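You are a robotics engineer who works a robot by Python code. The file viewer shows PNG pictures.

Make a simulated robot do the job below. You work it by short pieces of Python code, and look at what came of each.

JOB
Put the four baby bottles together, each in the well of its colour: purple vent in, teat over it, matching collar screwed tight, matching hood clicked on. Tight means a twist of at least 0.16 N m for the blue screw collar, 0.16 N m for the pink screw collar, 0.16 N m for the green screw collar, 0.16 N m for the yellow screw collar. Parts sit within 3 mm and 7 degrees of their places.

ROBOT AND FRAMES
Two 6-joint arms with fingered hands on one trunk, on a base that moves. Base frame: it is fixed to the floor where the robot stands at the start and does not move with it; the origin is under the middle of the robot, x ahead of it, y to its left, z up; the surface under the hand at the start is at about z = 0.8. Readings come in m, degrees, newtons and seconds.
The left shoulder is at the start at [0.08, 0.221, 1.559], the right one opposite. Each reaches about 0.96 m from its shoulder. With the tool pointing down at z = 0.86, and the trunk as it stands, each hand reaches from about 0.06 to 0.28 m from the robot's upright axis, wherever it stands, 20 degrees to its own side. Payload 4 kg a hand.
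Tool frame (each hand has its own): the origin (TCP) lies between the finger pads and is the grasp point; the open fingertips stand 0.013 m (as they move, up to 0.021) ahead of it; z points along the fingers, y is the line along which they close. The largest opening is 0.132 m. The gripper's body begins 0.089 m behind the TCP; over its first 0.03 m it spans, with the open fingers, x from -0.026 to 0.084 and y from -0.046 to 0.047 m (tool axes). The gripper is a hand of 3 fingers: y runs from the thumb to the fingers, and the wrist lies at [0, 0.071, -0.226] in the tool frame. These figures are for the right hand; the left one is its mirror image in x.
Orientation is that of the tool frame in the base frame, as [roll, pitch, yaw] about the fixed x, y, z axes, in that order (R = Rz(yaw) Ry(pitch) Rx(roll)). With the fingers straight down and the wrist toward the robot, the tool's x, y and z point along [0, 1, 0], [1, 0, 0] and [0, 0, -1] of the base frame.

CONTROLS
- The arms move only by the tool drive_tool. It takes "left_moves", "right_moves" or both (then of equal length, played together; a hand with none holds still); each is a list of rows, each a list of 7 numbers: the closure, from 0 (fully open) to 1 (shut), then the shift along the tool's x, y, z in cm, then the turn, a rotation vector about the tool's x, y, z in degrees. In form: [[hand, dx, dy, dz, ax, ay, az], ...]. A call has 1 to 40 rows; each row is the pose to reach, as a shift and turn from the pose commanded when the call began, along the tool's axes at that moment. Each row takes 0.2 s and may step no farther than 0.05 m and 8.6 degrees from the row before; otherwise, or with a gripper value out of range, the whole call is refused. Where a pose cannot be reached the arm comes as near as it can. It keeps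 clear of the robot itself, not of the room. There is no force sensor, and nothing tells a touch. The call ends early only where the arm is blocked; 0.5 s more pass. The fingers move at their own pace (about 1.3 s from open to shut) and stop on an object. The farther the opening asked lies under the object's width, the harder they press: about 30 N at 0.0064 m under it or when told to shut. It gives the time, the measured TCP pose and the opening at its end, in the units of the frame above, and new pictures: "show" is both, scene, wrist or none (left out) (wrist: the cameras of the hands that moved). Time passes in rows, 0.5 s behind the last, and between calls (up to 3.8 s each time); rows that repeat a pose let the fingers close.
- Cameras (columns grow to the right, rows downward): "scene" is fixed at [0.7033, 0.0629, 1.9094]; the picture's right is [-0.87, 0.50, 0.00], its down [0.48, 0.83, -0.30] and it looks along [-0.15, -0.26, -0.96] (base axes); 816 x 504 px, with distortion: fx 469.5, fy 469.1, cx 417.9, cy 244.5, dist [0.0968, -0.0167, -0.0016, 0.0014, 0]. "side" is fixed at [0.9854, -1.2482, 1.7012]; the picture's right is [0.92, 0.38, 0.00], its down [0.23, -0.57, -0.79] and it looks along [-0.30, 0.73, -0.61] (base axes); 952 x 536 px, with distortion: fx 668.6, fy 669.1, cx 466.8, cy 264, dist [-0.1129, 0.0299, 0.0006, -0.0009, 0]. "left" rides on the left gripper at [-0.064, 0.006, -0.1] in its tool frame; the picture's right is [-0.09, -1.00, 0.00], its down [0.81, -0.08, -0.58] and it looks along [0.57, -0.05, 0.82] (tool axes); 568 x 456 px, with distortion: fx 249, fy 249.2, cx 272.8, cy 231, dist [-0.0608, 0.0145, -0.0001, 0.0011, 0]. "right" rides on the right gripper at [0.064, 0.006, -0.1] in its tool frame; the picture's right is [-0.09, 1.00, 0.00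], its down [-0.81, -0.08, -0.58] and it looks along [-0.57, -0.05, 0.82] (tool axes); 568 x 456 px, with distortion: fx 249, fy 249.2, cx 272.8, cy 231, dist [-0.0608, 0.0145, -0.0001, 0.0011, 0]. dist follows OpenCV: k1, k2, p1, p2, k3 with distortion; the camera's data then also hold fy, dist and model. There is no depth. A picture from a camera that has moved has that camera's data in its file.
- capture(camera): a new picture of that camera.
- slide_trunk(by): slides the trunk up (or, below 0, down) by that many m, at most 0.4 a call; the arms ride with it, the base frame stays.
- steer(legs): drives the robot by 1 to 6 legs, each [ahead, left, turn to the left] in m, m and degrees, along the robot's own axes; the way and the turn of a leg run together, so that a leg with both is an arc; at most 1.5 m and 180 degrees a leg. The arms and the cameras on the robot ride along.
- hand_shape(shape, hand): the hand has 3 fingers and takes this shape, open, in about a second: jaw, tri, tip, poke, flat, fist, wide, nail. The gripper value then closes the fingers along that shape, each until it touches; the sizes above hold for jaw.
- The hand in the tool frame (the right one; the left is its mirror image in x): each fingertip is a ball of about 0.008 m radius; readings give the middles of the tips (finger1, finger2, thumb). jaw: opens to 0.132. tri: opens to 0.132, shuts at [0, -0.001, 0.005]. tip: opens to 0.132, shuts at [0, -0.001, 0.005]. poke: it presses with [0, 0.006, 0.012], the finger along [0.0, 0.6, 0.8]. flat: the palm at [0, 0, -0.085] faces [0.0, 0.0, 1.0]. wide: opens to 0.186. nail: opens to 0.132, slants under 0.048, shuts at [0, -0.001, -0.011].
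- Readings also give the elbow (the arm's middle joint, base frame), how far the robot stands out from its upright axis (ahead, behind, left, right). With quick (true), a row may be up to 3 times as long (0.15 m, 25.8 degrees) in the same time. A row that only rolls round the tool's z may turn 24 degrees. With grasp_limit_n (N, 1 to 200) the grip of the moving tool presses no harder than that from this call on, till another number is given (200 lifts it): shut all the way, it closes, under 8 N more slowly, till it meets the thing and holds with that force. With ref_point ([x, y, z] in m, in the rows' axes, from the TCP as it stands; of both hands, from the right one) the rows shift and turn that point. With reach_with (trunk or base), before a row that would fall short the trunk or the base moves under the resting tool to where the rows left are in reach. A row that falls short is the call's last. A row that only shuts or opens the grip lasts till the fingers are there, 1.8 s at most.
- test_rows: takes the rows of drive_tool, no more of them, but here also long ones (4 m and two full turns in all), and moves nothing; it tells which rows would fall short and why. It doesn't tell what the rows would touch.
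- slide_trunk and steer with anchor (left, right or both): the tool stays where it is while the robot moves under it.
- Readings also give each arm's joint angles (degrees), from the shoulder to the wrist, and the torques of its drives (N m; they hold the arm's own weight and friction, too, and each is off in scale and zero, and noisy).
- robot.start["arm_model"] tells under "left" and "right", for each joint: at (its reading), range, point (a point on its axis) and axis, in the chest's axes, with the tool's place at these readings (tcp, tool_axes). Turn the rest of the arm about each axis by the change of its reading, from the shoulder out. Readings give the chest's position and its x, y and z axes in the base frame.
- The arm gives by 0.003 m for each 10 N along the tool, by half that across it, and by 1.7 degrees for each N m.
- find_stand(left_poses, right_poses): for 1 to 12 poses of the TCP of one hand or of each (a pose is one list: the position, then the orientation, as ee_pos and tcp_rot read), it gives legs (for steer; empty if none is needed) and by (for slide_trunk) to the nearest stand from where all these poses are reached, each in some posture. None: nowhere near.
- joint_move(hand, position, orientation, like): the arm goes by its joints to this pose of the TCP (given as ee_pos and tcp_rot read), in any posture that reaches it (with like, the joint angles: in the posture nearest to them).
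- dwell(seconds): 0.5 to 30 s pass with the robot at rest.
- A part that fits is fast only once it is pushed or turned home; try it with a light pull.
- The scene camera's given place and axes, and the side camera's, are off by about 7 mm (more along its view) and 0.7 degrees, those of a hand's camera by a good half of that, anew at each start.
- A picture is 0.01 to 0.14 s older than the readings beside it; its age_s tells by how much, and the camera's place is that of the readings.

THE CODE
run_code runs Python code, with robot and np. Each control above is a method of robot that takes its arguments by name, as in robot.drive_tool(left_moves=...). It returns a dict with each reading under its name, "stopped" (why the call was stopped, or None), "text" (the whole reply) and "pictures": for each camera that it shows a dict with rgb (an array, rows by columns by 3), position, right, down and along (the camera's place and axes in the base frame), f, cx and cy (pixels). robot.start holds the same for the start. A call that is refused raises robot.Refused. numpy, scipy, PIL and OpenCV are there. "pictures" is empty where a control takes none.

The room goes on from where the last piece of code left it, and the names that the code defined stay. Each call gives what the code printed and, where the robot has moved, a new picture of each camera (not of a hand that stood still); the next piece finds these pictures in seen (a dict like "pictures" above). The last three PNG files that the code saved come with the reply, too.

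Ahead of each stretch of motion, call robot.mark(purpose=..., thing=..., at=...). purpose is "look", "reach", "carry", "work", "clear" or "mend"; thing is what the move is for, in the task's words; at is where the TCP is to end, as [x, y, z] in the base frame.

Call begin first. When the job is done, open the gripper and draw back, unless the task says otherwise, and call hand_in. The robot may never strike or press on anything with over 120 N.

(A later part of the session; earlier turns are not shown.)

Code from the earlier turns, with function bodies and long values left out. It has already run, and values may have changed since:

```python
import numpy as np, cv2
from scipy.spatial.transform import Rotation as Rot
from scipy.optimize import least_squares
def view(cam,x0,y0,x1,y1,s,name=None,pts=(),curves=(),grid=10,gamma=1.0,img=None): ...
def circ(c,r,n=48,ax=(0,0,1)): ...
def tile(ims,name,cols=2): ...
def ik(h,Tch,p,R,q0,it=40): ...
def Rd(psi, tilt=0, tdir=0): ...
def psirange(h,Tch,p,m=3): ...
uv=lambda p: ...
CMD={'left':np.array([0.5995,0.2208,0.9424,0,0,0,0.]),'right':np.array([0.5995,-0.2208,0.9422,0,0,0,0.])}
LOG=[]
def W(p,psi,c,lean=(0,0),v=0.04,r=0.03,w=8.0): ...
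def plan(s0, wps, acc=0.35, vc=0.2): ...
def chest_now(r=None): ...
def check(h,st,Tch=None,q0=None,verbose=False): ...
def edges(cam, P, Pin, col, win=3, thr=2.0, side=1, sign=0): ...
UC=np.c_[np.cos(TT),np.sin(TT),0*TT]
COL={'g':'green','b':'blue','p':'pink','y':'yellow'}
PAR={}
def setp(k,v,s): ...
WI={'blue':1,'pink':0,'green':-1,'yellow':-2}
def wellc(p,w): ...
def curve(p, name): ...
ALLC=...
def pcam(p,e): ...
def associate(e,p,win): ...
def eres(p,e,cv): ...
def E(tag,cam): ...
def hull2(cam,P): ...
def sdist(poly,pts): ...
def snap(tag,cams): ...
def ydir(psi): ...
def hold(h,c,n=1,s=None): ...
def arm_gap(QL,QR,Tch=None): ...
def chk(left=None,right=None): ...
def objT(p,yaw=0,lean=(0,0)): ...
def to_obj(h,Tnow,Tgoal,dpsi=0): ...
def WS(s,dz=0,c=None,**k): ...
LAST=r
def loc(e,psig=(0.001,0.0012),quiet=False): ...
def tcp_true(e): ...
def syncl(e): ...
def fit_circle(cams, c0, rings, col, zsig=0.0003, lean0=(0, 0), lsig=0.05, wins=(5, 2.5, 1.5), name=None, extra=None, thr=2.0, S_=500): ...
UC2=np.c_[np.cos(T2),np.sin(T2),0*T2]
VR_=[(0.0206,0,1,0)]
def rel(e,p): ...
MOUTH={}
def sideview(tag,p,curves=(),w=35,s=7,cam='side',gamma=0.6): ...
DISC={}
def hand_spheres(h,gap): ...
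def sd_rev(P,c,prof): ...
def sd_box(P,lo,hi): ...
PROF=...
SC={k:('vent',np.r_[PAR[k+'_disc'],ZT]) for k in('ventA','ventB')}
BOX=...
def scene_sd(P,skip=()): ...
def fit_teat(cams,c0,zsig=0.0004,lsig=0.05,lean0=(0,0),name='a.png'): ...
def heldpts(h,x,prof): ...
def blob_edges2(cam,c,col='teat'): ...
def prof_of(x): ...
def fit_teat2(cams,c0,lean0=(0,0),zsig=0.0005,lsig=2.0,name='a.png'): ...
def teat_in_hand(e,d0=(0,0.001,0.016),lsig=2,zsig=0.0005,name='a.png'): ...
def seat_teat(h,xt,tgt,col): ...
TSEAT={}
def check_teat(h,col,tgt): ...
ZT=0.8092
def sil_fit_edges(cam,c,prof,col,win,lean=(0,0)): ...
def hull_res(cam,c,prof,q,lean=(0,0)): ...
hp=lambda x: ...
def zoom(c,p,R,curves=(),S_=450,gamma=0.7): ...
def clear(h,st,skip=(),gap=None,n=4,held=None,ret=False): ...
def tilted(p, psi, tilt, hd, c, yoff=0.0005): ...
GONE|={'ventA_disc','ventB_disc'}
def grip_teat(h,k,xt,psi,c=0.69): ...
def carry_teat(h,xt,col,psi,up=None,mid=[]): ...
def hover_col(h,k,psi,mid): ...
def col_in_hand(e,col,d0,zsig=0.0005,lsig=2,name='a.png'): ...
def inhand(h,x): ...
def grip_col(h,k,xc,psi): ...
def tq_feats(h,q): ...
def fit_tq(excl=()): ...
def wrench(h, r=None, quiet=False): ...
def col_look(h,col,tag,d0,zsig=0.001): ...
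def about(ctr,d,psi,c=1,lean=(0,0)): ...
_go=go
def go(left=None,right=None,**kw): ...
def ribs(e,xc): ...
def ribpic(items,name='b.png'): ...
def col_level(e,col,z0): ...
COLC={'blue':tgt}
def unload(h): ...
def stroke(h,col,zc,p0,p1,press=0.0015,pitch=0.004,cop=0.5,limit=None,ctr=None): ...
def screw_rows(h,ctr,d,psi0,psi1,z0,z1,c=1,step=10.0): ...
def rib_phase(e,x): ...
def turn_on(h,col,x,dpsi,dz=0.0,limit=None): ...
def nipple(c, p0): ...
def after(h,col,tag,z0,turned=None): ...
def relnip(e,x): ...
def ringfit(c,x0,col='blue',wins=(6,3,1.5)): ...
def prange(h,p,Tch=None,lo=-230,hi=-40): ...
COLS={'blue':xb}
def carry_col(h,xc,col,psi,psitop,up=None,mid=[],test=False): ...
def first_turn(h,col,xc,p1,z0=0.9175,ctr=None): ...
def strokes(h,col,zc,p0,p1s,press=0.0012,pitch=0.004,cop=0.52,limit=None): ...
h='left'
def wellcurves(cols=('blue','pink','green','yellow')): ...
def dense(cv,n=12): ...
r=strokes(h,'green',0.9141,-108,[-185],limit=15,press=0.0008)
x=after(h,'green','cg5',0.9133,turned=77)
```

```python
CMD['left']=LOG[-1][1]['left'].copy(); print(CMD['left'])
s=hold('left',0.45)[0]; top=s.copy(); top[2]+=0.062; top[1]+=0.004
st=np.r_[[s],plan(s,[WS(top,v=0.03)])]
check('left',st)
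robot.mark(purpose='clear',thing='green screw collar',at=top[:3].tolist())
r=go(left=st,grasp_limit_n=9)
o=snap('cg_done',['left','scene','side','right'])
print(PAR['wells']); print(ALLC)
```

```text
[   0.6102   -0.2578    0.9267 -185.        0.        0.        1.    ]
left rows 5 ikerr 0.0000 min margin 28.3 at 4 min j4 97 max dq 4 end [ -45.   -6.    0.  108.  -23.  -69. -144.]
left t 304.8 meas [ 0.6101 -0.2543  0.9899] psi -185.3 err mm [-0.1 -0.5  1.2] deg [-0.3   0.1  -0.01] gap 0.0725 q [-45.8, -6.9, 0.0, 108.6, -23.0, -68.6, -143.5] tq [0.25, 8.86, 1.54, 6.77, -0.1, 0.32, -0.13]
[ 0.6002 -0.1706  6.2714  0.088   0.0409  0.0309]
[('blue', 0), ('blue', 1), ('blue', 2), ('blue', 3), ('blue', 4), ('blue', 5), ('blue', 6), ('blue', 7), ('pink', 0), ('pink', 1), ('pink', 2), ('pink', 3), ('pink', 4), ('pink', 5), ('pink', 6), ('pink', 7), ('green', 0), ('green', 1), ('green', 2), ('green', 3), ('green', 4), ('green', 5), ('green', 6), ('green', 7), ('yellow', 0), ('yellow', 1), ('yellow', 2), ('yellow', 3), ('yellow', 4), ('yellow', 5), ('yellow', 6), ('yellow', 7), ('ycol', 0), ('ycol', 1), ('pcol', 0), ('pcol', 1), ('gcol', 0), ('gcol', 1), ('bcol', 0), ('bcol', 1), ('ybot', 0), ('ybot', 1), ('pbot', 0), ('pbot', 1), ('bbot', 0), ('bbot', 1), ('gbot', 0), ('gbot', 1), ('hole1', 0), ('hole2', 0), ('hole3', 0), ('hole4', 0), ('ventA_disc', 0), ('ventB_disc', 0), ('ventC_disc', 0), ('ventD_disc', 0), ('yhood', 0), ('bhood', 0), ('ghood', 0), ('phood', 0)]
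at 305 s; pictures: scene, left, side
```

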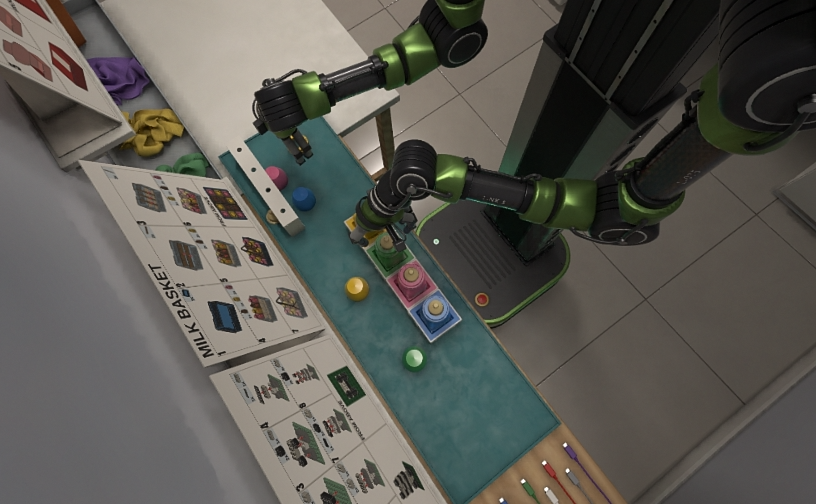

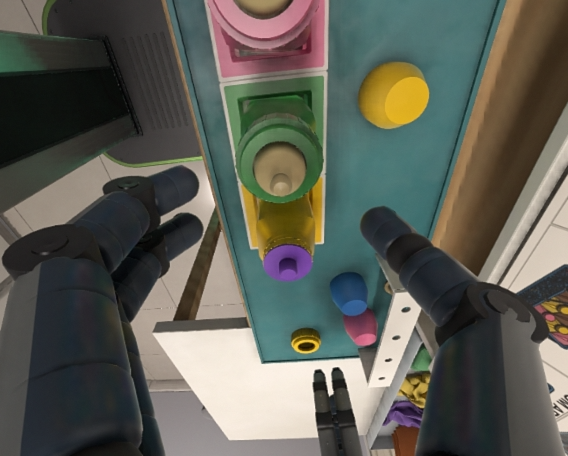

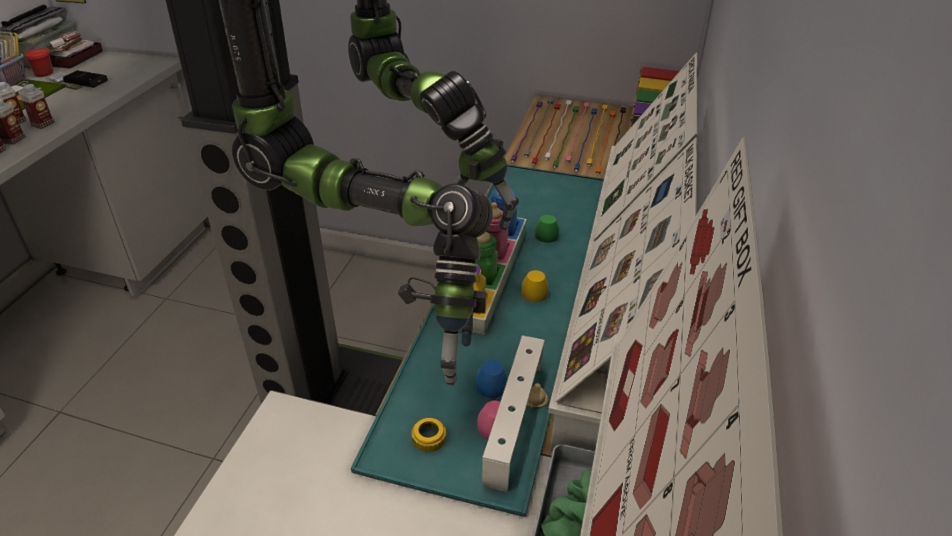

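```python
WELLS0=PAR['wells'].copy()
def refit_wells(es,w0,wins=(3,2,1.5)):
    PAR['wells']=PAR['wells'].copy(); PAR['wells'][:3]=w0
    hs=[e for e in es if e['cam'] in('left','right')]
    for e in es: e['skip']=tuple(GONE)
    for e in hs: setp('pose_%d'%e['i'],np.zeros(6),1)
    for win in wins:
        for e in es: associate(e,PAR,win if e['cam'] in('left','right') else min(win,2))
        def un(x):
            p=dict(PAR); p['wells']=np.r_[x[:3],PAR['wells'][3:]]
            for j,e in enumerate(hs): p['pose_%d'%e['i']]=x[3+6*j:9+6*j]
            return p
        def f(x):
            p=un(x); cv={}; r=np.concatenate([eres(p,e,cv) for e in es]); r=np.sign(r)*np.sqrt(np.log1p((r/0.35)**2))*0.5
            return np.r_[r,x[3:]/np.tile(np.repeat((0.001,0.0012),3),len(hs))]
        x0=np.r_[PAR['wells'][:3],np.concatenate([PAR['pose_%d'%e['i']] for e in hs]) if hs else []]
        s=least_squares(f,x0,x_scale=np.r_[.001,.001,.1,np.full(6*len(hs),0.001)]); PAR.update(un(s.x))
    print('wells',PAR['wells'][:3],'shift',(PAR['wells']-WELLS0)[:3]*[1e3,1e3,1],[(e['cam'],len(eres(PAR,e,{})),round(float(np.median(abs(eres(PAR,e,{})))),2)) for e in es],[np.round(PAR['pose_%d'%e['i']][:3]*1e3,1) for e in hs])
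refit_wells([o['scene'],o['side']],WELLS0[:3]+[0,0.009,0])
refit_wells([o['scene'],o['side'],o['left'],o['right']],PAR['wells'][:3])
cL=pcam(PAR,o['left']); cS=pcam(PAR,o['scene']); cR=pcam(PAR,o['right'])
cv=[curve(PAR,(k,i))[0] for k in WI for i in range(8)]
tile([view(cL,170,0,400,300,2.6,curves=cv,grid=0,gamma=0.7),view(cS,330,200,480,350,5,curves=cv,grid=0,gamma=0.7),view(cR,0,0,568,456,1.5,curves=cv,grid=0,gamma=0.7)],'a.png',3)
for col in WI: print(col,wellc(PAR,col))
```

```text
wells [ 0.6015 -0.1618  5.655 ] shift [ 1.2394  8.767  -0.6164] [('scene', 379, 0.2), ('side', 527, 0.18)] []
wells [ 0.6016 -0.162   5.6082] shift [ 1.3992  8.5468 -0.6632] [('scene', 384, 0.2), ('side', 527, 0.18), ('left', 521, 0.17), ('right', 316, 0.12)] [array([0.7, 0.3, 0.2]), array([-0.6,  0.7, -0.3])]
blue [ 0.593  -0.0744  0.8481]
pink [ 0.6016 -0.162   0.8481]
green [ 0.6102 -0.2496  0.8481]
yellow [ 0.6188 -0.3373  0.8481]
at 305 s; pictures: none, as the robot has not moved
```

```python
import os
print(os.getcwd(), os.path.exists('a.png'))
syncl(o['left'])
def shiftp(p):
    a=np.radians(PAR['wells'][2]-WELLS0[2]); R=np.array([[np.cos(a),-np.sin(a)],[np.sin(a),np.cos(a)]]); p=np.array(p,float); p[:2]=R@(p[:2]-WELLS0[:2])+PAR['wells'][:2]; return p
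xg=ringfit(cL,np.r_[wellc(PAR,'green')[:2]+[0,0.001],0.913],'green'); print('green collar',xg,relnip(o['left'],xg))
xd=fit_circle([cL,cR],np.r_[shiftp(DISC['yellow'])[:2],0.9255],VR_,'purple',wins=(3,2,1.5),zsig=0.001); i2=fit_circle.ims
tile([view(cL,170,0,400,300,2.2,curves=cv+[circ(xg+[0,0,0.0214],0.0238)],grid=0,gamma=0.7),view(cR,0,0,568,456,1.4,curves=cv,grid=0,gamma=0.7)]+i2,'w.png',2)
print({k:shiftp(v) for k,v in COLS.items()})
```

```text
/workdir/runs/start0 True
syncl left [-0.2  0.3 -0.3] [-0.25 -0.    0.09]
green collar [ 0.6099 -0.2425  0.9277] (np.float64(0.9768840481717387), np.float64(49.21994035171462))
purple circle [ 0.619  -0.3367  0.9264 -0.0072 -0.0004] med 0.17 [73, 0]
{'blue': array([ 0.5939, -0.0744,  0.9132]), 'pink': array([ 0.602 , -0.1622,  0.9128])}
at 305 s; pictures: w.png
```

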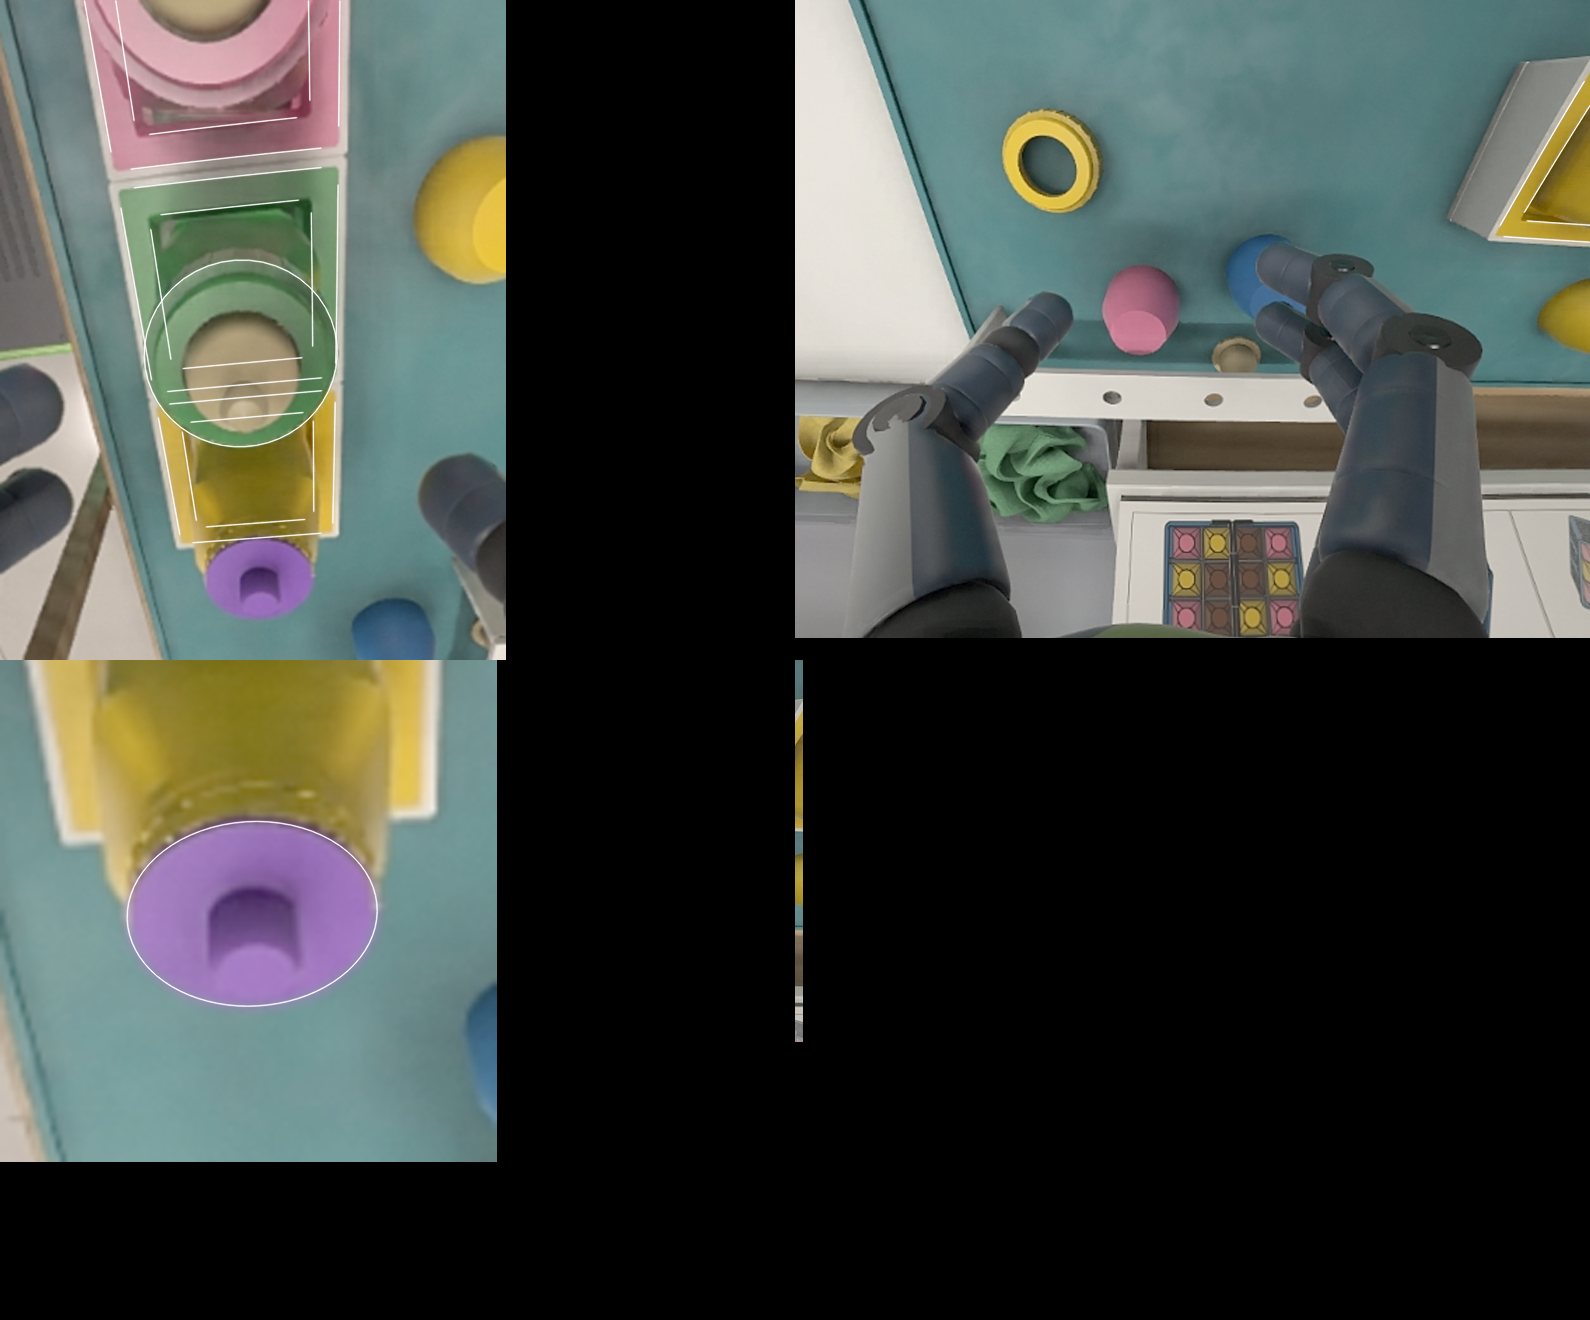

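```python
for y0 in(-0.001,0.0005,0.002):
    xg=ringfit(cL,np.r_[wellc(PAR,'green')[:2]+[0,y0],0.913],'green',wins=(2,1.5,1.2)); print('green collar',xg,relnip(o['left'],xg))
CURV=lambda x:[circ(x[:3]+[0,0,z],r) for r,z in[(0.0238,0.0214),(0.0161,0.0214),(0.0276,0.0155),(0.0276,0)]]
tile([zoom(cL,xg+[0,0,0.005],0.045,CURV(xg),S_=600,gamma=0.6),zoom(cL,xg+[0,0,0.005],0.045,S_=600,gamma=0.6),sideview('cg_done',xg,w=30,s=10,curves=CURV(xg))],'a.png',3)
```

```text
green collar [ 0.6108 -0.251   0.9125] (np.float64(0.9591525888583373), np.float64(46.65737255384372))
green collar [ 0.6103 -0.2477  0.9182] (np.float64(0.9659375543118327), np.float64(47.78440052038879))
green collar [ 0.6104 -0.248   0.9138] (np.float64(0.9653991735266377), np.float64(51.57094460111655))
at 305 s; pictures: a.png
```

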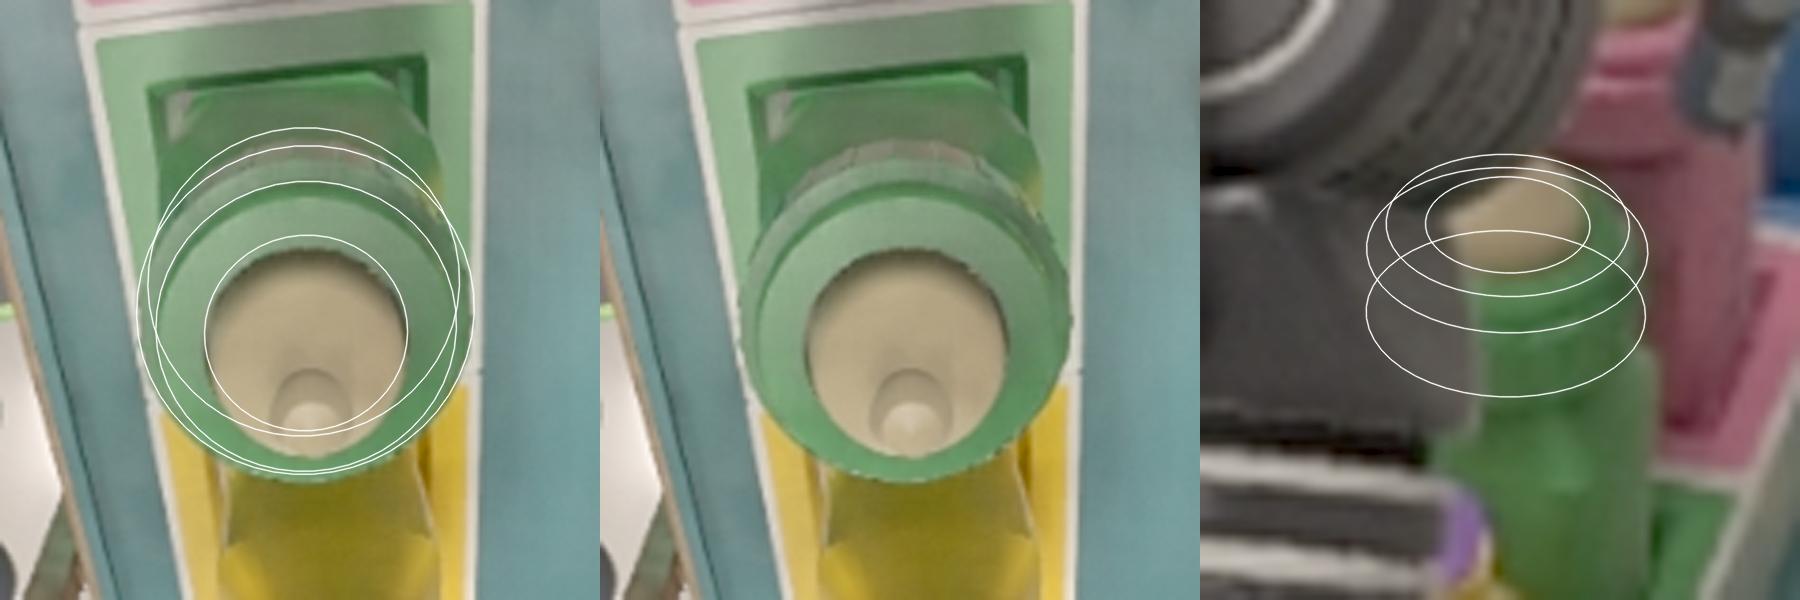

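```python
xg=ringfit(cL,np.r_[wellc(PAR,'green')[:2]+[0,-0.001],0.913],'green',wins=(2,1.5,1.2))
for k in list(SC):
    if k.endswith('bot') or k.startswith('vent') or k.startswith('teat_') or k.startswith('col_'): SC[k]=(SC[k][0],shiftp(SC[k][1]))
for D_ in(COLS,TSEAT,DISC,MOUTH):
    for k in D_: D_[k]=shiftp(D_[k])
COLS['green']=xg; SC['col_green']=('col',xg); DISC['yellow']=xd.copy()
BOX['wells']=((0.534,-0.446,0.8),(0.6265,-0.094,0.8483))
print(COLS,MOUTH['yellow'],DISC['yellow'])
syncl(o['right'])
Tch=chest_now()
for col in('blue','pink','green','yellow'):
    p=wellc(PAR,col)[:2]
    print(col,[prange('right',np.r_[p,z],Tch,lo=40,hi=260) for z in(0.94,0.98,1.02)])
for col in('green','yellow'):
    p=wellc(PAR,col)[:2]
    print(col,'neg',[psirange('right',Tch,np.r_[p,z]) for z in(0.93,0.98,1.02)])
```

```text
{'blue': array([ 0.5939, -0.0744,  0.9132]), 'pink': array([ 0.602 , -0.1622,  0.9128]), 'green': array([ 0.6108, -0.251 ,  0.9125])} [ 0.6197 -0.3367  0.9244] [ 0.619  -0.3367  0.9264 -0.0072 -0.0004]
syncl right [-2.6 -0.3 -1.9] [0.05 0.18 0.11]
blue [(106, 228), (122, 228), (132, 226)]
pink [(110, 220), (122, 220), (130, 220)]
green [(104, 210), (114, 210), (124, 210)]
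yellow [(94, 198), (104, 196), (112, 196)]
green neg [[(110, 210), (-130, -30)], [(120, 210), (-130, -40)], [(130, 200), (-130, -50)]]
yellow neg [[(100, 190), (-140, -50)], [(110, 190), (-140, -60)], [(120, 190), (-140, -70)]]
at 305 s; pictures: none, as the robot has not moved
```

```python
qR=ik('right',Tch,np.r_[COLS['blue'][:2],0.95],Rd(150),LAST['right_joint angles'],80)[0]; qR2=ik('right',Tch,np.r_[0.66,-0.12,1.01],Rd(135),qR,80)[0]; print(qR,qR2)
for p,psi in[((0.68,0.10,0.93),-110),((0.68,0.14,0.93),-120),((0.68,0.18,0.93),-120),((0.66,0.16,0.93),-150),((0.68,0.14,0.88),-150),((0.68,0.10,0.90),-170)]:
    qL,e_,m=ik('left',Tch,np.array(p),Rd(psi),LAST['left_joint angles'],80); print(p,psi,np.round(qL),round(m),arm_gap([qL,qL],[qR,qR2]))
HG=0.0178  # TCP above hood base
g=np.r_[PAR['bhood'],ZT+HG]; print(g,uv(g))
for psi in(92,96,100,104):
    st=plan(CMD['right'],[W(g+[-0.008,-0.01,0.085],psi,0.46,r=0.03),W(g+[0,0,0.045],psi,0.46,v=0.016),W(g,psi,0.46)])
    print(psi,clear('right',st,skip=('tray',),ret=True,n=5))
```

```text
[-58.2933  15.8779   0.      74.7135 -39.841  -93.2902 -87.1381] [ -48.5941   17.7983    0.       81.9611  -40.6326 -103.7137  -89.0571]
(0.68, 0.1, 0.93) -110 [   4.    1.    0.   91.  -36.  -72. -115.] 43 [-0.0685 -0.0001]
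(0.68, 0.14, 0.93) -120 [  11.    0.    0.   91.  -29.  -63. -130.] 42 [-0.0388  0.0313]
(0.68, 0.18, 0.93) -120 [  17.    3.    0.   88.  -27.  -60. -136.] 36 [-0.0169  0.0561]
(0.66, 0.16, 0.93) -150 [  20.   -4.    0.   95.   -3.  -52. -175.] -3 [-0.0019  0.0744]
(0.68, 0.14, 0.88) -150 [  16.   -1.    0.   84.   -7.  -44. -168.] 4 [-0.0121  0.0729]
(0.68, 0.1, 0.9) -170 [  14.   -4.    0.   90.    9.  -47. -194.] -22 [-0.023   0.0585]
[ 0.7245 -0.4903  0.827 ] [ 0.6669 -0.5661]
92 [('bhood', 8.0, 'tip', 8.0), ('bar', 9.1, 'mid', 8.0), ('leg1', 9.6, 'mid', 8.0), ('phood', 12.3, 'tip', 8.0), ('teatB', 54.2, 'tip', 8.0)]
96 [('bhood', 8.0, 'tip', 8.0), ('phood', 9.9, 'tip', 8.0), ('bar', 12.9, 'mid', 8.0), ('leg1', 13.2, 'mid', 8.0), ('teatB', 57.2, 'tip', 8.0)]
100 [('phood', 7.9, 'tip', 8.0), ('bhood', 8.0, 'tip', 8.0), ('bar', 16.4, 'prox', 8.0), ('leg1', 16.9, 'mid', 8.0), ('teatB', 58.6, 'tip', 8.0)]
104 [('phood', 6.4, 'tip', 8.0), ('bhood', 8.0, 'tip', 8.0), ('bar', 17.0, 'mid', 7.5), ('leg1', 20.7, 'mid', 8.0), ('teatB', 55.8, 'tip', 8.0)]
at 305 s; pictures: none, as the robot has not moved
```

```python
for pr in(150,165,180):
    qR=ik('right',Tch,np.r_[COLS['blue'][:2],0.945],Rd(pr),LAST['right_joint angles'],80)[0]; qR2=ik('right',Tch,np.r_[COLS['blue'][:2],1.0],Rd(pr),qR,80)[0]; print(pr,np.round(qR),np.round(qR2))
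    for p,psi in[((0.68,0.22,0.95),-110),((0.66,0.26,0.95),-110),((0.64,0.30,0.95),-105),((0.60,0.24,0.97),-115)]:
        qL,e_,m=ik('left',Tch,np.array(p),Rd(psi),LAST['left_joint angles'],80); print('  ',p,psi,np.round(qL),round(m),arm_gap([qL,qL],[qR,qR2]))
```

```text
150 [-58.  16.   0.  74. -40. -93. -87.] [ -58.   16.    0.   83.  -40. -100.  -93.]
   (0.68, 0.22, 0.95) -110 [  20.    6.    0.   87.  -29.  -66. -131.] 41 [-0.0011  0.0052]
   (0.66, 0.26, 0.95) -110 [  26.    7.    0.   87.  -26.  -63. -137.] 35 [0.022  0.0267]
   (0.64, 0.3, 0.95) -105 [  32.    8.    0.   85.  -26.  -62. -137.] 35 [0.0416 0.0446]
   (0.6, 0.24, 0.97) -115 [  30.   -3.    0.  102.  -21.  -64. -147.] 25 [0.034  0.0369]
165 [-58.  13.   0.  78. -39. -84. -99.] [ -58.   13.    0.   87.  -39.  -91. -105.]
   (0.68, 0.22, 0.95) -110 [  20.    6.    0.   87.  -29.  -66. -131.] 41 [0.0111 0.0163]
   (0.66, 0.26, 0.95) -110 [  26.    7.    0.   87.  -26.  -63. -137.] 35 [0.0326 0.037 ]
   (0.64, 0.3, 0.95) -105 [  32.    8.    0.   85.  -26.  -62. -137.] 35 [0.0501 0.053 ]
   (0.6, 0.24, 0.97) -115 [  30.   -3.    0.  102.  -21.  -64. -147.] 25 [0.0443 0.0471]
180 [ -57.   10.    0.   82.  -36.  -75. -112.] [ -57.   10.    0.   91.  -35.  -82. -118.]
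   (0.68, 0.22, 0.95) -110 [  20.    6.    0.   87.  -29.  -66. -131.] 41 [0.026  0.0307]
   (0.66, 0.26, 0.95) -110 [  26.    7.    0.   87.  -26.  -63. -137.] 35 [0.047  0.0505]
   (0.64, 0.3, 0.95) -105 [  32.    8.    0.   85.  -26.  -62. -137.] 35 [0.0636 0.0661]
   (0.6, 0.24, 0.97) -115 [  30.   -3.    0.  102.  -21.  -64. -147.] 25 [0.057  0.0598]
at 305 s; pictures: none, as the robot has not moved
```

```python
sL=CMD['left']
stL=plan(sL,[W([0.625,-0.20,1.015],-178,0.45,r=0.04),W([0.64,0.05,1.015],-135,0.45,r=0.08),W([0.63,0.30,0.97],-105,0.45)])
psi=97; g=np.r_[PAR['bhood'],ZT+HG]-0.0005*ydir(psi)
stR=plan(CMD['right'],[W(g+[-0.006,-0.008,0.09],psi,0.46,r=0.03,v=0.02),W(g+[0,0,0.045],psi,0.46,v=0.012)])
chk(left=stL,right=stR); clear('left',stL); clear('right',stR)
robot.mark(purpose='reach',thing='blue hood',at=g.tolist())
r=go(left=stL,right=stR)
o=snap('bh_hover',['right','scene','side']); c=loc(o['right']); syncl(o['right'])
HR=[(0.0181,0.0451,1,1)]; HX=[(0.0276,0.021),(0.0277,0)]
xh=fit_circle([c],np.r_[PAR['bhood'],ZT],HR,'blue',extra=HX,name='a.png',wins=(3,1.5)); print(PAR['bhood'],rel(o['right'],xh))
```

```text
left rows 17 ikerr 0.0000 min margin 26.7 at 2 min j4 90 max dq 6 end [  32.    7.    0.   90.  -25.  -65. -139.]
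right rows 9 ikerr 0.0000 min margin 27.4 at 4 min j4 77 max dq 4 end [ -2.   4.   0.  77. -40. -84. -84.]
arm gap 0.128 at 0
clear left [('teat_green', 37.0, 'tip', 0.0), ('teat_blue', 37.2, 'tip', 5.5), ('teat_pink', 38.9, 'tip', 3.5), ('col_green', 49.9, 'tip', 0.0)]
clear right [('bar', 16.0, 'tip', 8.0), ('leg1', 17.7, 'tip', 8.0), ('bhood', 21.0, 'tip', 8.0), ('phood', 27.0, 'tip', 8.0)]
left t 309.6 meas [0.63   0.2978 0.9693] psi -105.1 err mm [ 0.  -2.2 -0.7] deg [-0.1  -0.34 -0.11] gap 0.0725 q [32.6, 6.0, 0.0, 91.6, -24.4, -65.6, -139.9] tq [-0.38, 11.56, 1.21, 6.55, -0.25, 0.22, 0.04]
right t 309.6 meas [ 0.727  -0.4901  0.8732] psi 96.8 err mm [2.5 0.7 1.2] deg [-0.2  -0.04  0.3 ] gap 0.0708 q [-1.3, 3.6, 0.0, 77.7, -40.3, -83.9, -84.2] tq [0.59, 13.77, 1.82, 4.85, -0.64, -0.1, -0.04]
loc bh_hover right 170 med 0.15 dpos mm [ 0.04 -0.13  0.34] [0.   0.06 0.03]
syncl right [2.3 0.2 0.4] [-0.14 -0.1   0.24]
blue circle [ 0.7244 -0.4903  0.809  -0.0017  0.0072] med 0.15 [59]
[ 0.7245 -0.4903] [ 2.08  0.58 63.42]
at 310 s; pictures: scene, right, left, side, a.png
```

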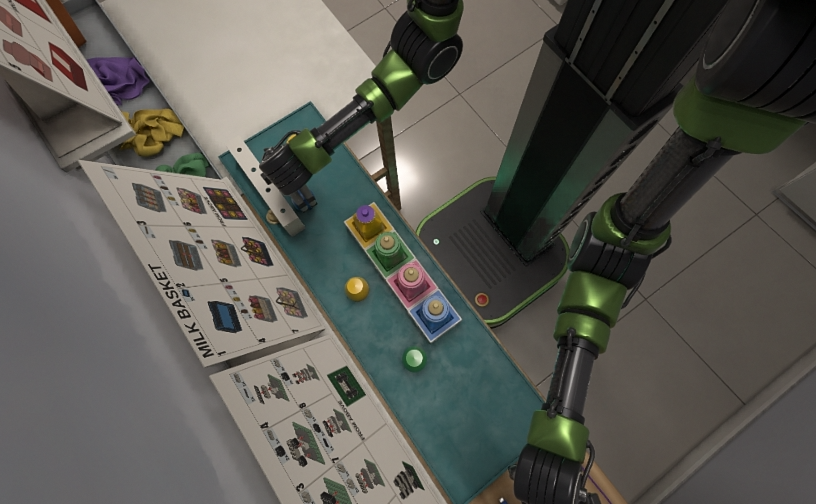

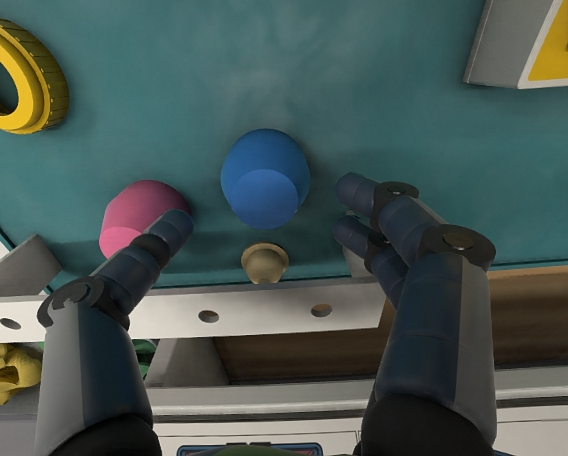

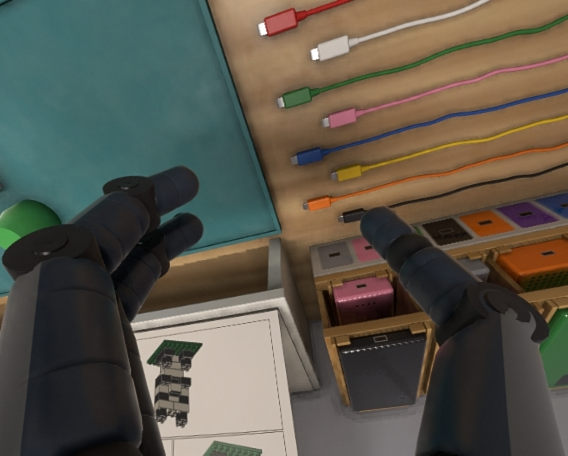

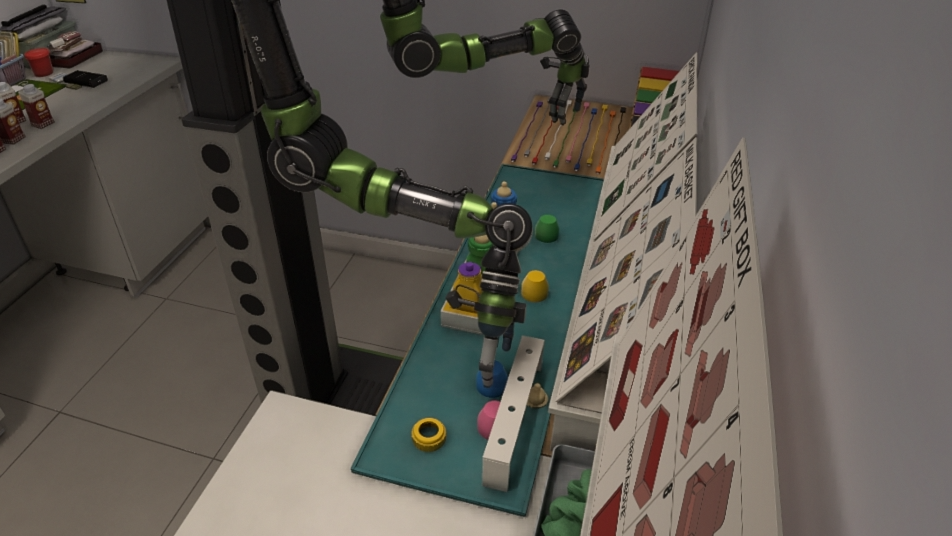

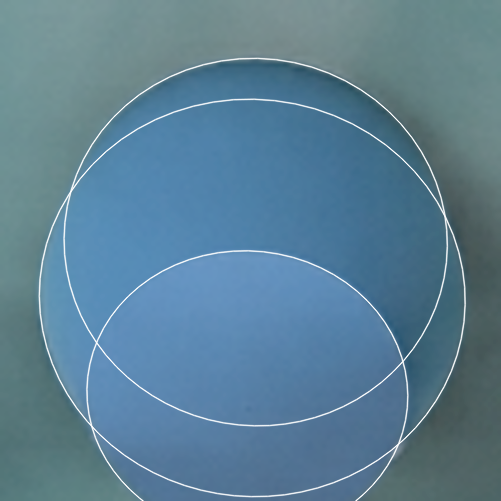

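```python
h='right'
xt=fit_teat2([c],SC['teatB'][1],zsig=0.0002,lsig=0.2,name='b.png'); TB=xt.copy()
def hood_fit(e,x0,col,zsig=0.0005,lsig=2,wins=(4,2,1.5),name='a.png'):
    # top circle and the near part of the base rim
    c=pcam(PAR,e); x0=np.r_[x0[:3],0,0]; x=x0.copy()
    ring=lambda x,r,dz:(r*UC2+[0,0,dz])@Rot.from_rotvec(np.radians([x[3],x[4],0])).as_matrix().T+x[:3]
    cd=(c.pos-x0[:3])[:2]; cd/=np.linalg.norm(cd); ca=UC2[:,:2]@cd
    G=[(0.0181,0.0451,ca>-2),(0.0277,0,ca>0.72),(0.0276,0.021,(ca<0.45)&(ca>-0.1))]
    for win in wins:
        ob=[]
        for r_,dz,m in G:
            ok,q,n=edges(c,ring(x,r_,dz),ring(x,r_*0.9,dz),col,win,1.5,side=1); ob.append((r_,dz,ok&m,q,n))
        def f(x):
            r=np.concatenate([np.sum((c.proj(ring(x,r_,dz))-q)*n,1)[ok] for r_,dz,ok,q,n in ob]); r=np.sign(r)*np.sqrt(np.log1p((r/0.4)**2))*0.4
            return np.r_[r,(x[2]-x0[2])/zsig*0.5,x[3:5]/lsig*0.5]
        s=least_squares(f,x,x_scale=[.001]*3+[1]*2); x=s.x
    im=zoom(c,x[:3]+[0,0,0.02],0.042,[ring(x,r_,dz) for r_,dz,_ in G],S_=560,gamma=0.6); hood_fit.im=im
    if name: tile([im],name,1)
    print(col,'hood',x,'med %.2f'%np.median(abs(s.fun)),[int(o_[2].sum()) for o_ in ob],'in tool',rel(e,x)); return x
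def hood_in_hand(e,col,d0,**k):
    T=tcp_true(e); return hood_fit(e,T[:3,:3]@np.array(d0)+T[:3,3],col,**k)
def grip_hood(h,k,xh,psi,limit=20):
    g=np.r_[xh[:2],xh[2]+HG]-0.0005*ydir(psi)
    st=plan(CMD[h],[W(g+[0,0,0.025],psi,0.48,v=0.014,r=0.003),W(g,psi,0.48,v=0.009)]); check(h,st); cl=clear(h,st,skip=('tray',),ret=True); print(cl); assert cl[0][1]>3
    r=go(**{h:np.r_[st,hold(h,1,1,st[-1])]},grasp_limit_n=limit); print(r[h+'_fingertips'])
    o=snap(k+'hood_grip',[h]); GONE.add(k+'hood'); loc(o[h]); syncl(o[h]); SC.pop(k+'hood')
    return hood_in_hand(o[h],COL[k],inhand(h,xh))
xh=grip_hood(h,'b',xh,97)
```

```text
teat [ 0.806  -0.4906  0.8092  0.0026  0.0118] med 0.06
right rows 5 ikerr 0.0000 min margin 32.9 at 0 min j4 66 max dq 2 end [ -1.   6.   0.  66. -41. -77. -78.]
[('bhood', 7.2, 'tip', 4.0), ('phood', 9.6, 'tip', 4.0), ('bar', 13.8, 'prox', 4.0), ('leg1', 14.2, 'mid', 4.0)]
right t 312.5 meas [ 0.725  -0.4905  0.8266] psi 96.8 err mm [ 0.5  0.3 -0.2] deg [-0.2   0.12 -0.19] gap 0.048 q [-1.3, 5.5, 0.0, 67.5, -41.2, -77.0, -78.2] tq [0.63, 14.08, 1.76, 4.29, -0.57, -0.06, -0.05]
[[0.0116, 0.0336, 0.0043], [-0.0121, 0.0321, 0.0051], [0.0002, -0.0312, 0.0029]]
loc bhood_grip right 94 med 0.13 dpos mm [ 0.66 -0.34  0.1 ] [0.   0.03 0.03]
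syncl right [0.5 0.4 0. ] [-0.19  0.08 -0.26]
blue hood [ 0.7241 -0.4892  0.8094 -1.4433  0.7017] med 0.12 [43, 18, 10] in tool [ 0.88  1.24 17.39]
at 313 s; pictures: scene, right, side, b.png, a.png
```

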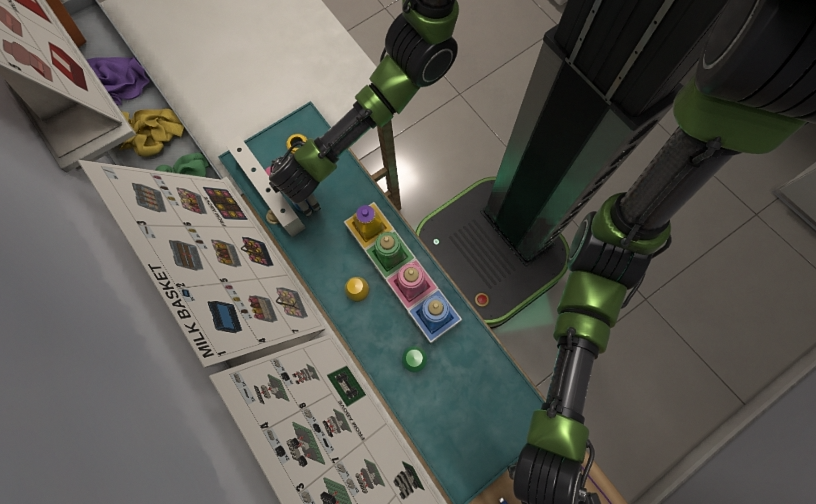

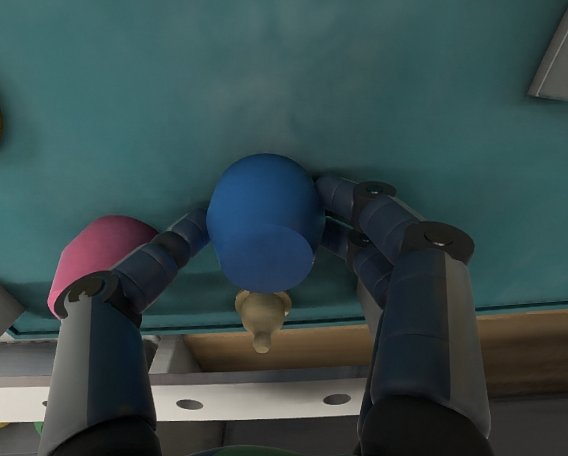

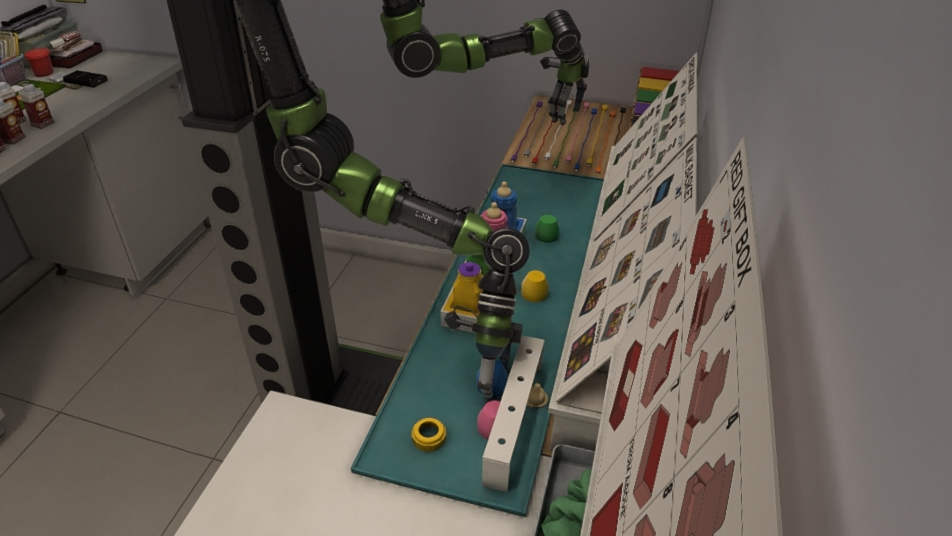

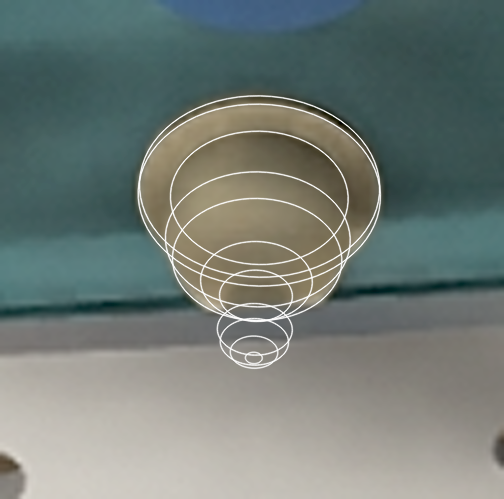

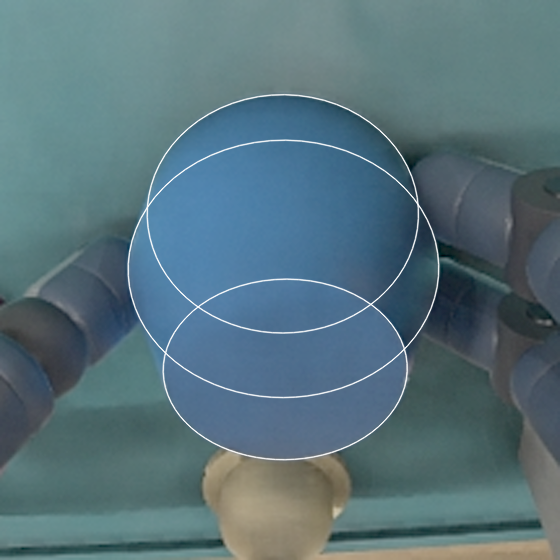

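```python
def hood_goal(h,xh,p,psi):
    # hand state that puts the held hood upright with its base centre at p
    dpsi=psi-CMD[h][3]
    return to_obj(h,objT(xh[:3],0,xh[3:5]),objT(p,dpsi),dpsi)
def carry_hood(h,xh,col,psi,up,test=False,zs=0.955):
    tgt=COLS[col][:2]; d0=inhand(h,xh)
    st=plan(CMD[h],up+[WS(hood_goal(h,xh,np.r_[tgt,0.988],psi),v=0.035,r=0.012),WS(hood_goal(h,xh,np.r_[tgt,zs],psi),v=0.01)])
    chk(**{h:st}); cl=clear(h,st,gap=0.051,held=heldpts(h,xh,PROF['hood']),skip=('tray',),ret=True,n=5); print(cl); assert cl[0][1]>3
    if test: _go(**{h:st},test=True); return
    robot.mark(purpose='carry',thing=col+' hood',at=[tgt[0],tgt[1],0.9285+d0[2]])
    r=go(**{h:st}); return hood_look(h,col,'h%s_near'%col,d0)
def collar_arcs(e,x0,col,xh,wins=(3,2,1.5),zsig=0.0002):
    c=pcam(PAR,e); x=np.array(x0[:3],float); cd=(c.pos-x)[:2]; cd/=np.linalg.norm(cd); ca=UC2[:,:2]@cd
    hull=hull2(c,np.concatenate([r*UC+[0,0,z]+xh[:3] for r,z in PROF['hood']]))
    G=[(0.0276,0,0.70),(0.0276,0.0155,0.45),(0.0238,0.0214,0.3)]
    for win in wins:
        ob=[]
        for r_,dz,lim in G:
            P=r_*UC2+x+[0,0,dz]; ok,q,n=edges(c,P,0.9*r_*UC2+x+[0,0,dz],col,win,1.0,side=1); ob.append((r_,dz,ok&(ca>lim)&(sdist(hull,c.proj(P))>2.0),q,n))
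        def f(x):
            r=np.concatenate([np.sum((c.proj(r_*UC2+x+[0,0,dz])-q)*n,1)[ok] for r_,dz,ok,q,n in ob]); r=np.sign(r)*np.sqrt(np.log1p((r/0.4)**2))*0.4
            return np.r_[r,(x[2]-x0[2])/zsig*0.5,(x[:2]-x0[:2])/0.003*0.5]
        s=least_squares(f,x,x_scale=0.001); x=s.x
    print('collar arcs',x,'med %.2f'%np.median(abs(s.fun)),[int(o_[2].sum()) for o_ in ob]); return x
def hood_look(h,col,tag,d0,zsig=0.0005):
    o=snap(tag,[h,'side']); c=loc(o[h]); syncl(o[h]); xh=hood_in_hand(o[h],col,d0,name=None,zsig=zsig); wrench(h)
    xk=collar_arcs(o[h],COLS[col],col,xh); print('hood-collar mm',(xh[:3]-xk-[0,0,0.0155])*1e3,'collar-COLS',(xk-COLS[col])*1e3)
    p=xk+[0,0,0.02]; HC=[circ(xh[:3]+[0,0,z],r_) for r_,z in PROF['hood']]
    tile([zoom(c,p,0.045,CURV(xk)[:1]+CURV(xk)[2:]+HC[:1]+HC[2:],S_=600,gamma=0.55),zoom(c,p,0.045,S_=600,gamma=0.55),sideview(tag,p+[0,0,0.005],w=30,s=10)],'a.png',3); return xh,xk
s0=CMD[h].copy()
upb=[W(s0[:3]+[-0.003,0,0.02],97,1,v=0.012,r=0.005),W(s0[:3]+[-0.02,0.01,0.11],100,1,v=0.035,r=0.04),W([0.68,-0.30,1.015],130,1,r=0.08)]
carry_hood(h,xh,'blue',172,upb,test=True)
```

```text
right rows 21 ikerr 0.0000 min margin 16.7 at 9 min j4 69 max dq 8 end [ -57.   11.    0.   86.  -36.  -83. -108.]
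arm gap 0.067 at 20
[('bar', 14.9, 'mid', 0.0), ('teat_blue', 16.1, 'held', 20.0), ('leg1', 16.6, 'mid', 0.0), ('phood', 18.9, 'tip', 0.0), ('col_blue', 20.0, 'held', 20.0)]
every row is in reach
right fingertips at the last pose, as now bent (base frame): [[0.559, -0.082, 0.968], [0.563, -0.059, 0.968], [0.624, -0.079, 0.969]]
at 313 s; pictures: scene, side
```

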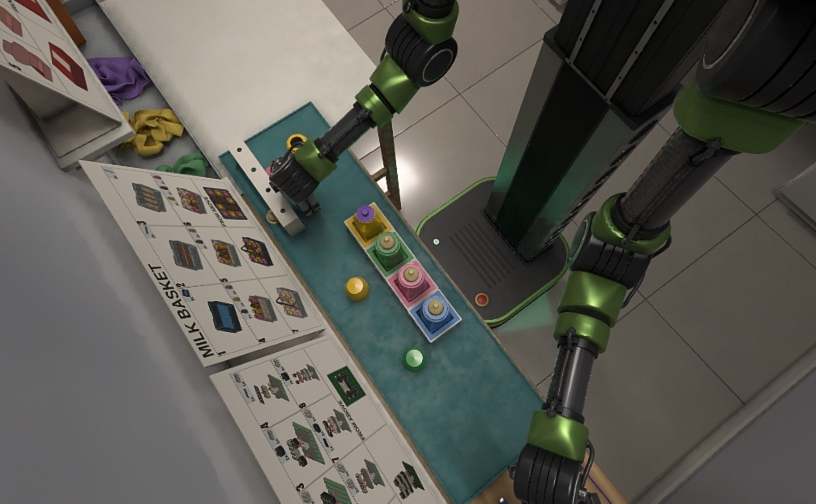

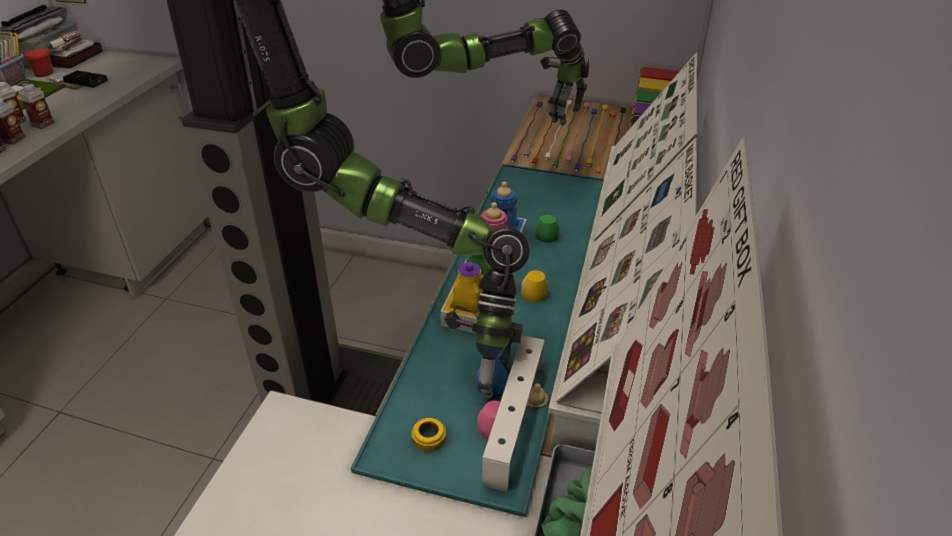

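```python
xh,xk=carry_hood(h,xh,'blue',172,upb)
```

```text
right rows 21 ikerr 0.0000 min margin 16.7 at 9 min j4 69 max dq 8 end [ -57.   11.    0.   86.  -36.  -83. -108.]
arm gap 0.067 at 20
[('bar', 14.9, 'mid', 0.0), ('teat_blue', 16.1, 'held', 20.0), ('leg1', 16.6, 'mid', 0.0), ('phood', 18.9, 'tip', 0.0), ('col_blue', 20.0, 'held', 20.0)]
right t 317.3 meas [ 0.5927 -0.075   0.972 ] psi 172.1 err mm [-2.9 -0.9 -0.4] deg [ 0.12 -0.11  0.22] gap 0.0478 q [-57.4, 10.1, 0.0, 86.8, -36.1, -83.1, -108.4] tq [0.43, 16.31, 1.79, 5.44, -0.62, 0.11, -0.03]
loc hblue_near right 88 med 0.30 dpos mm [0.5  1.38 0.73] [ 0.03 -0.    0.01]
syncl right [-2.3 -0.3 -0.9] [ 0.17 -0.13  0.35]
blue hood [ 0.5918 -0.0746  0.9541 -0.2777  0.8316] med 0.12 [63, 11, 8] in tool [ 0.77  0.83 17.46]
wrench right F [ 0.3  0.2 -0.1] Mz -0.022 (se Fz 1.1 Mz 0.055) dtq [0.12 0.13 0.11 0.01 0.06 0.05]
collar arcs [ 0.5928 -0.0744  0.9132] med 0.27 [6, 25, 12]
hood-collar mm [-0.9373 -0.2475 25.3749] collar-COLS [-1.0918  0.0015  0.0267]
at 317 s; pictures: scene, right, side, a.png
```

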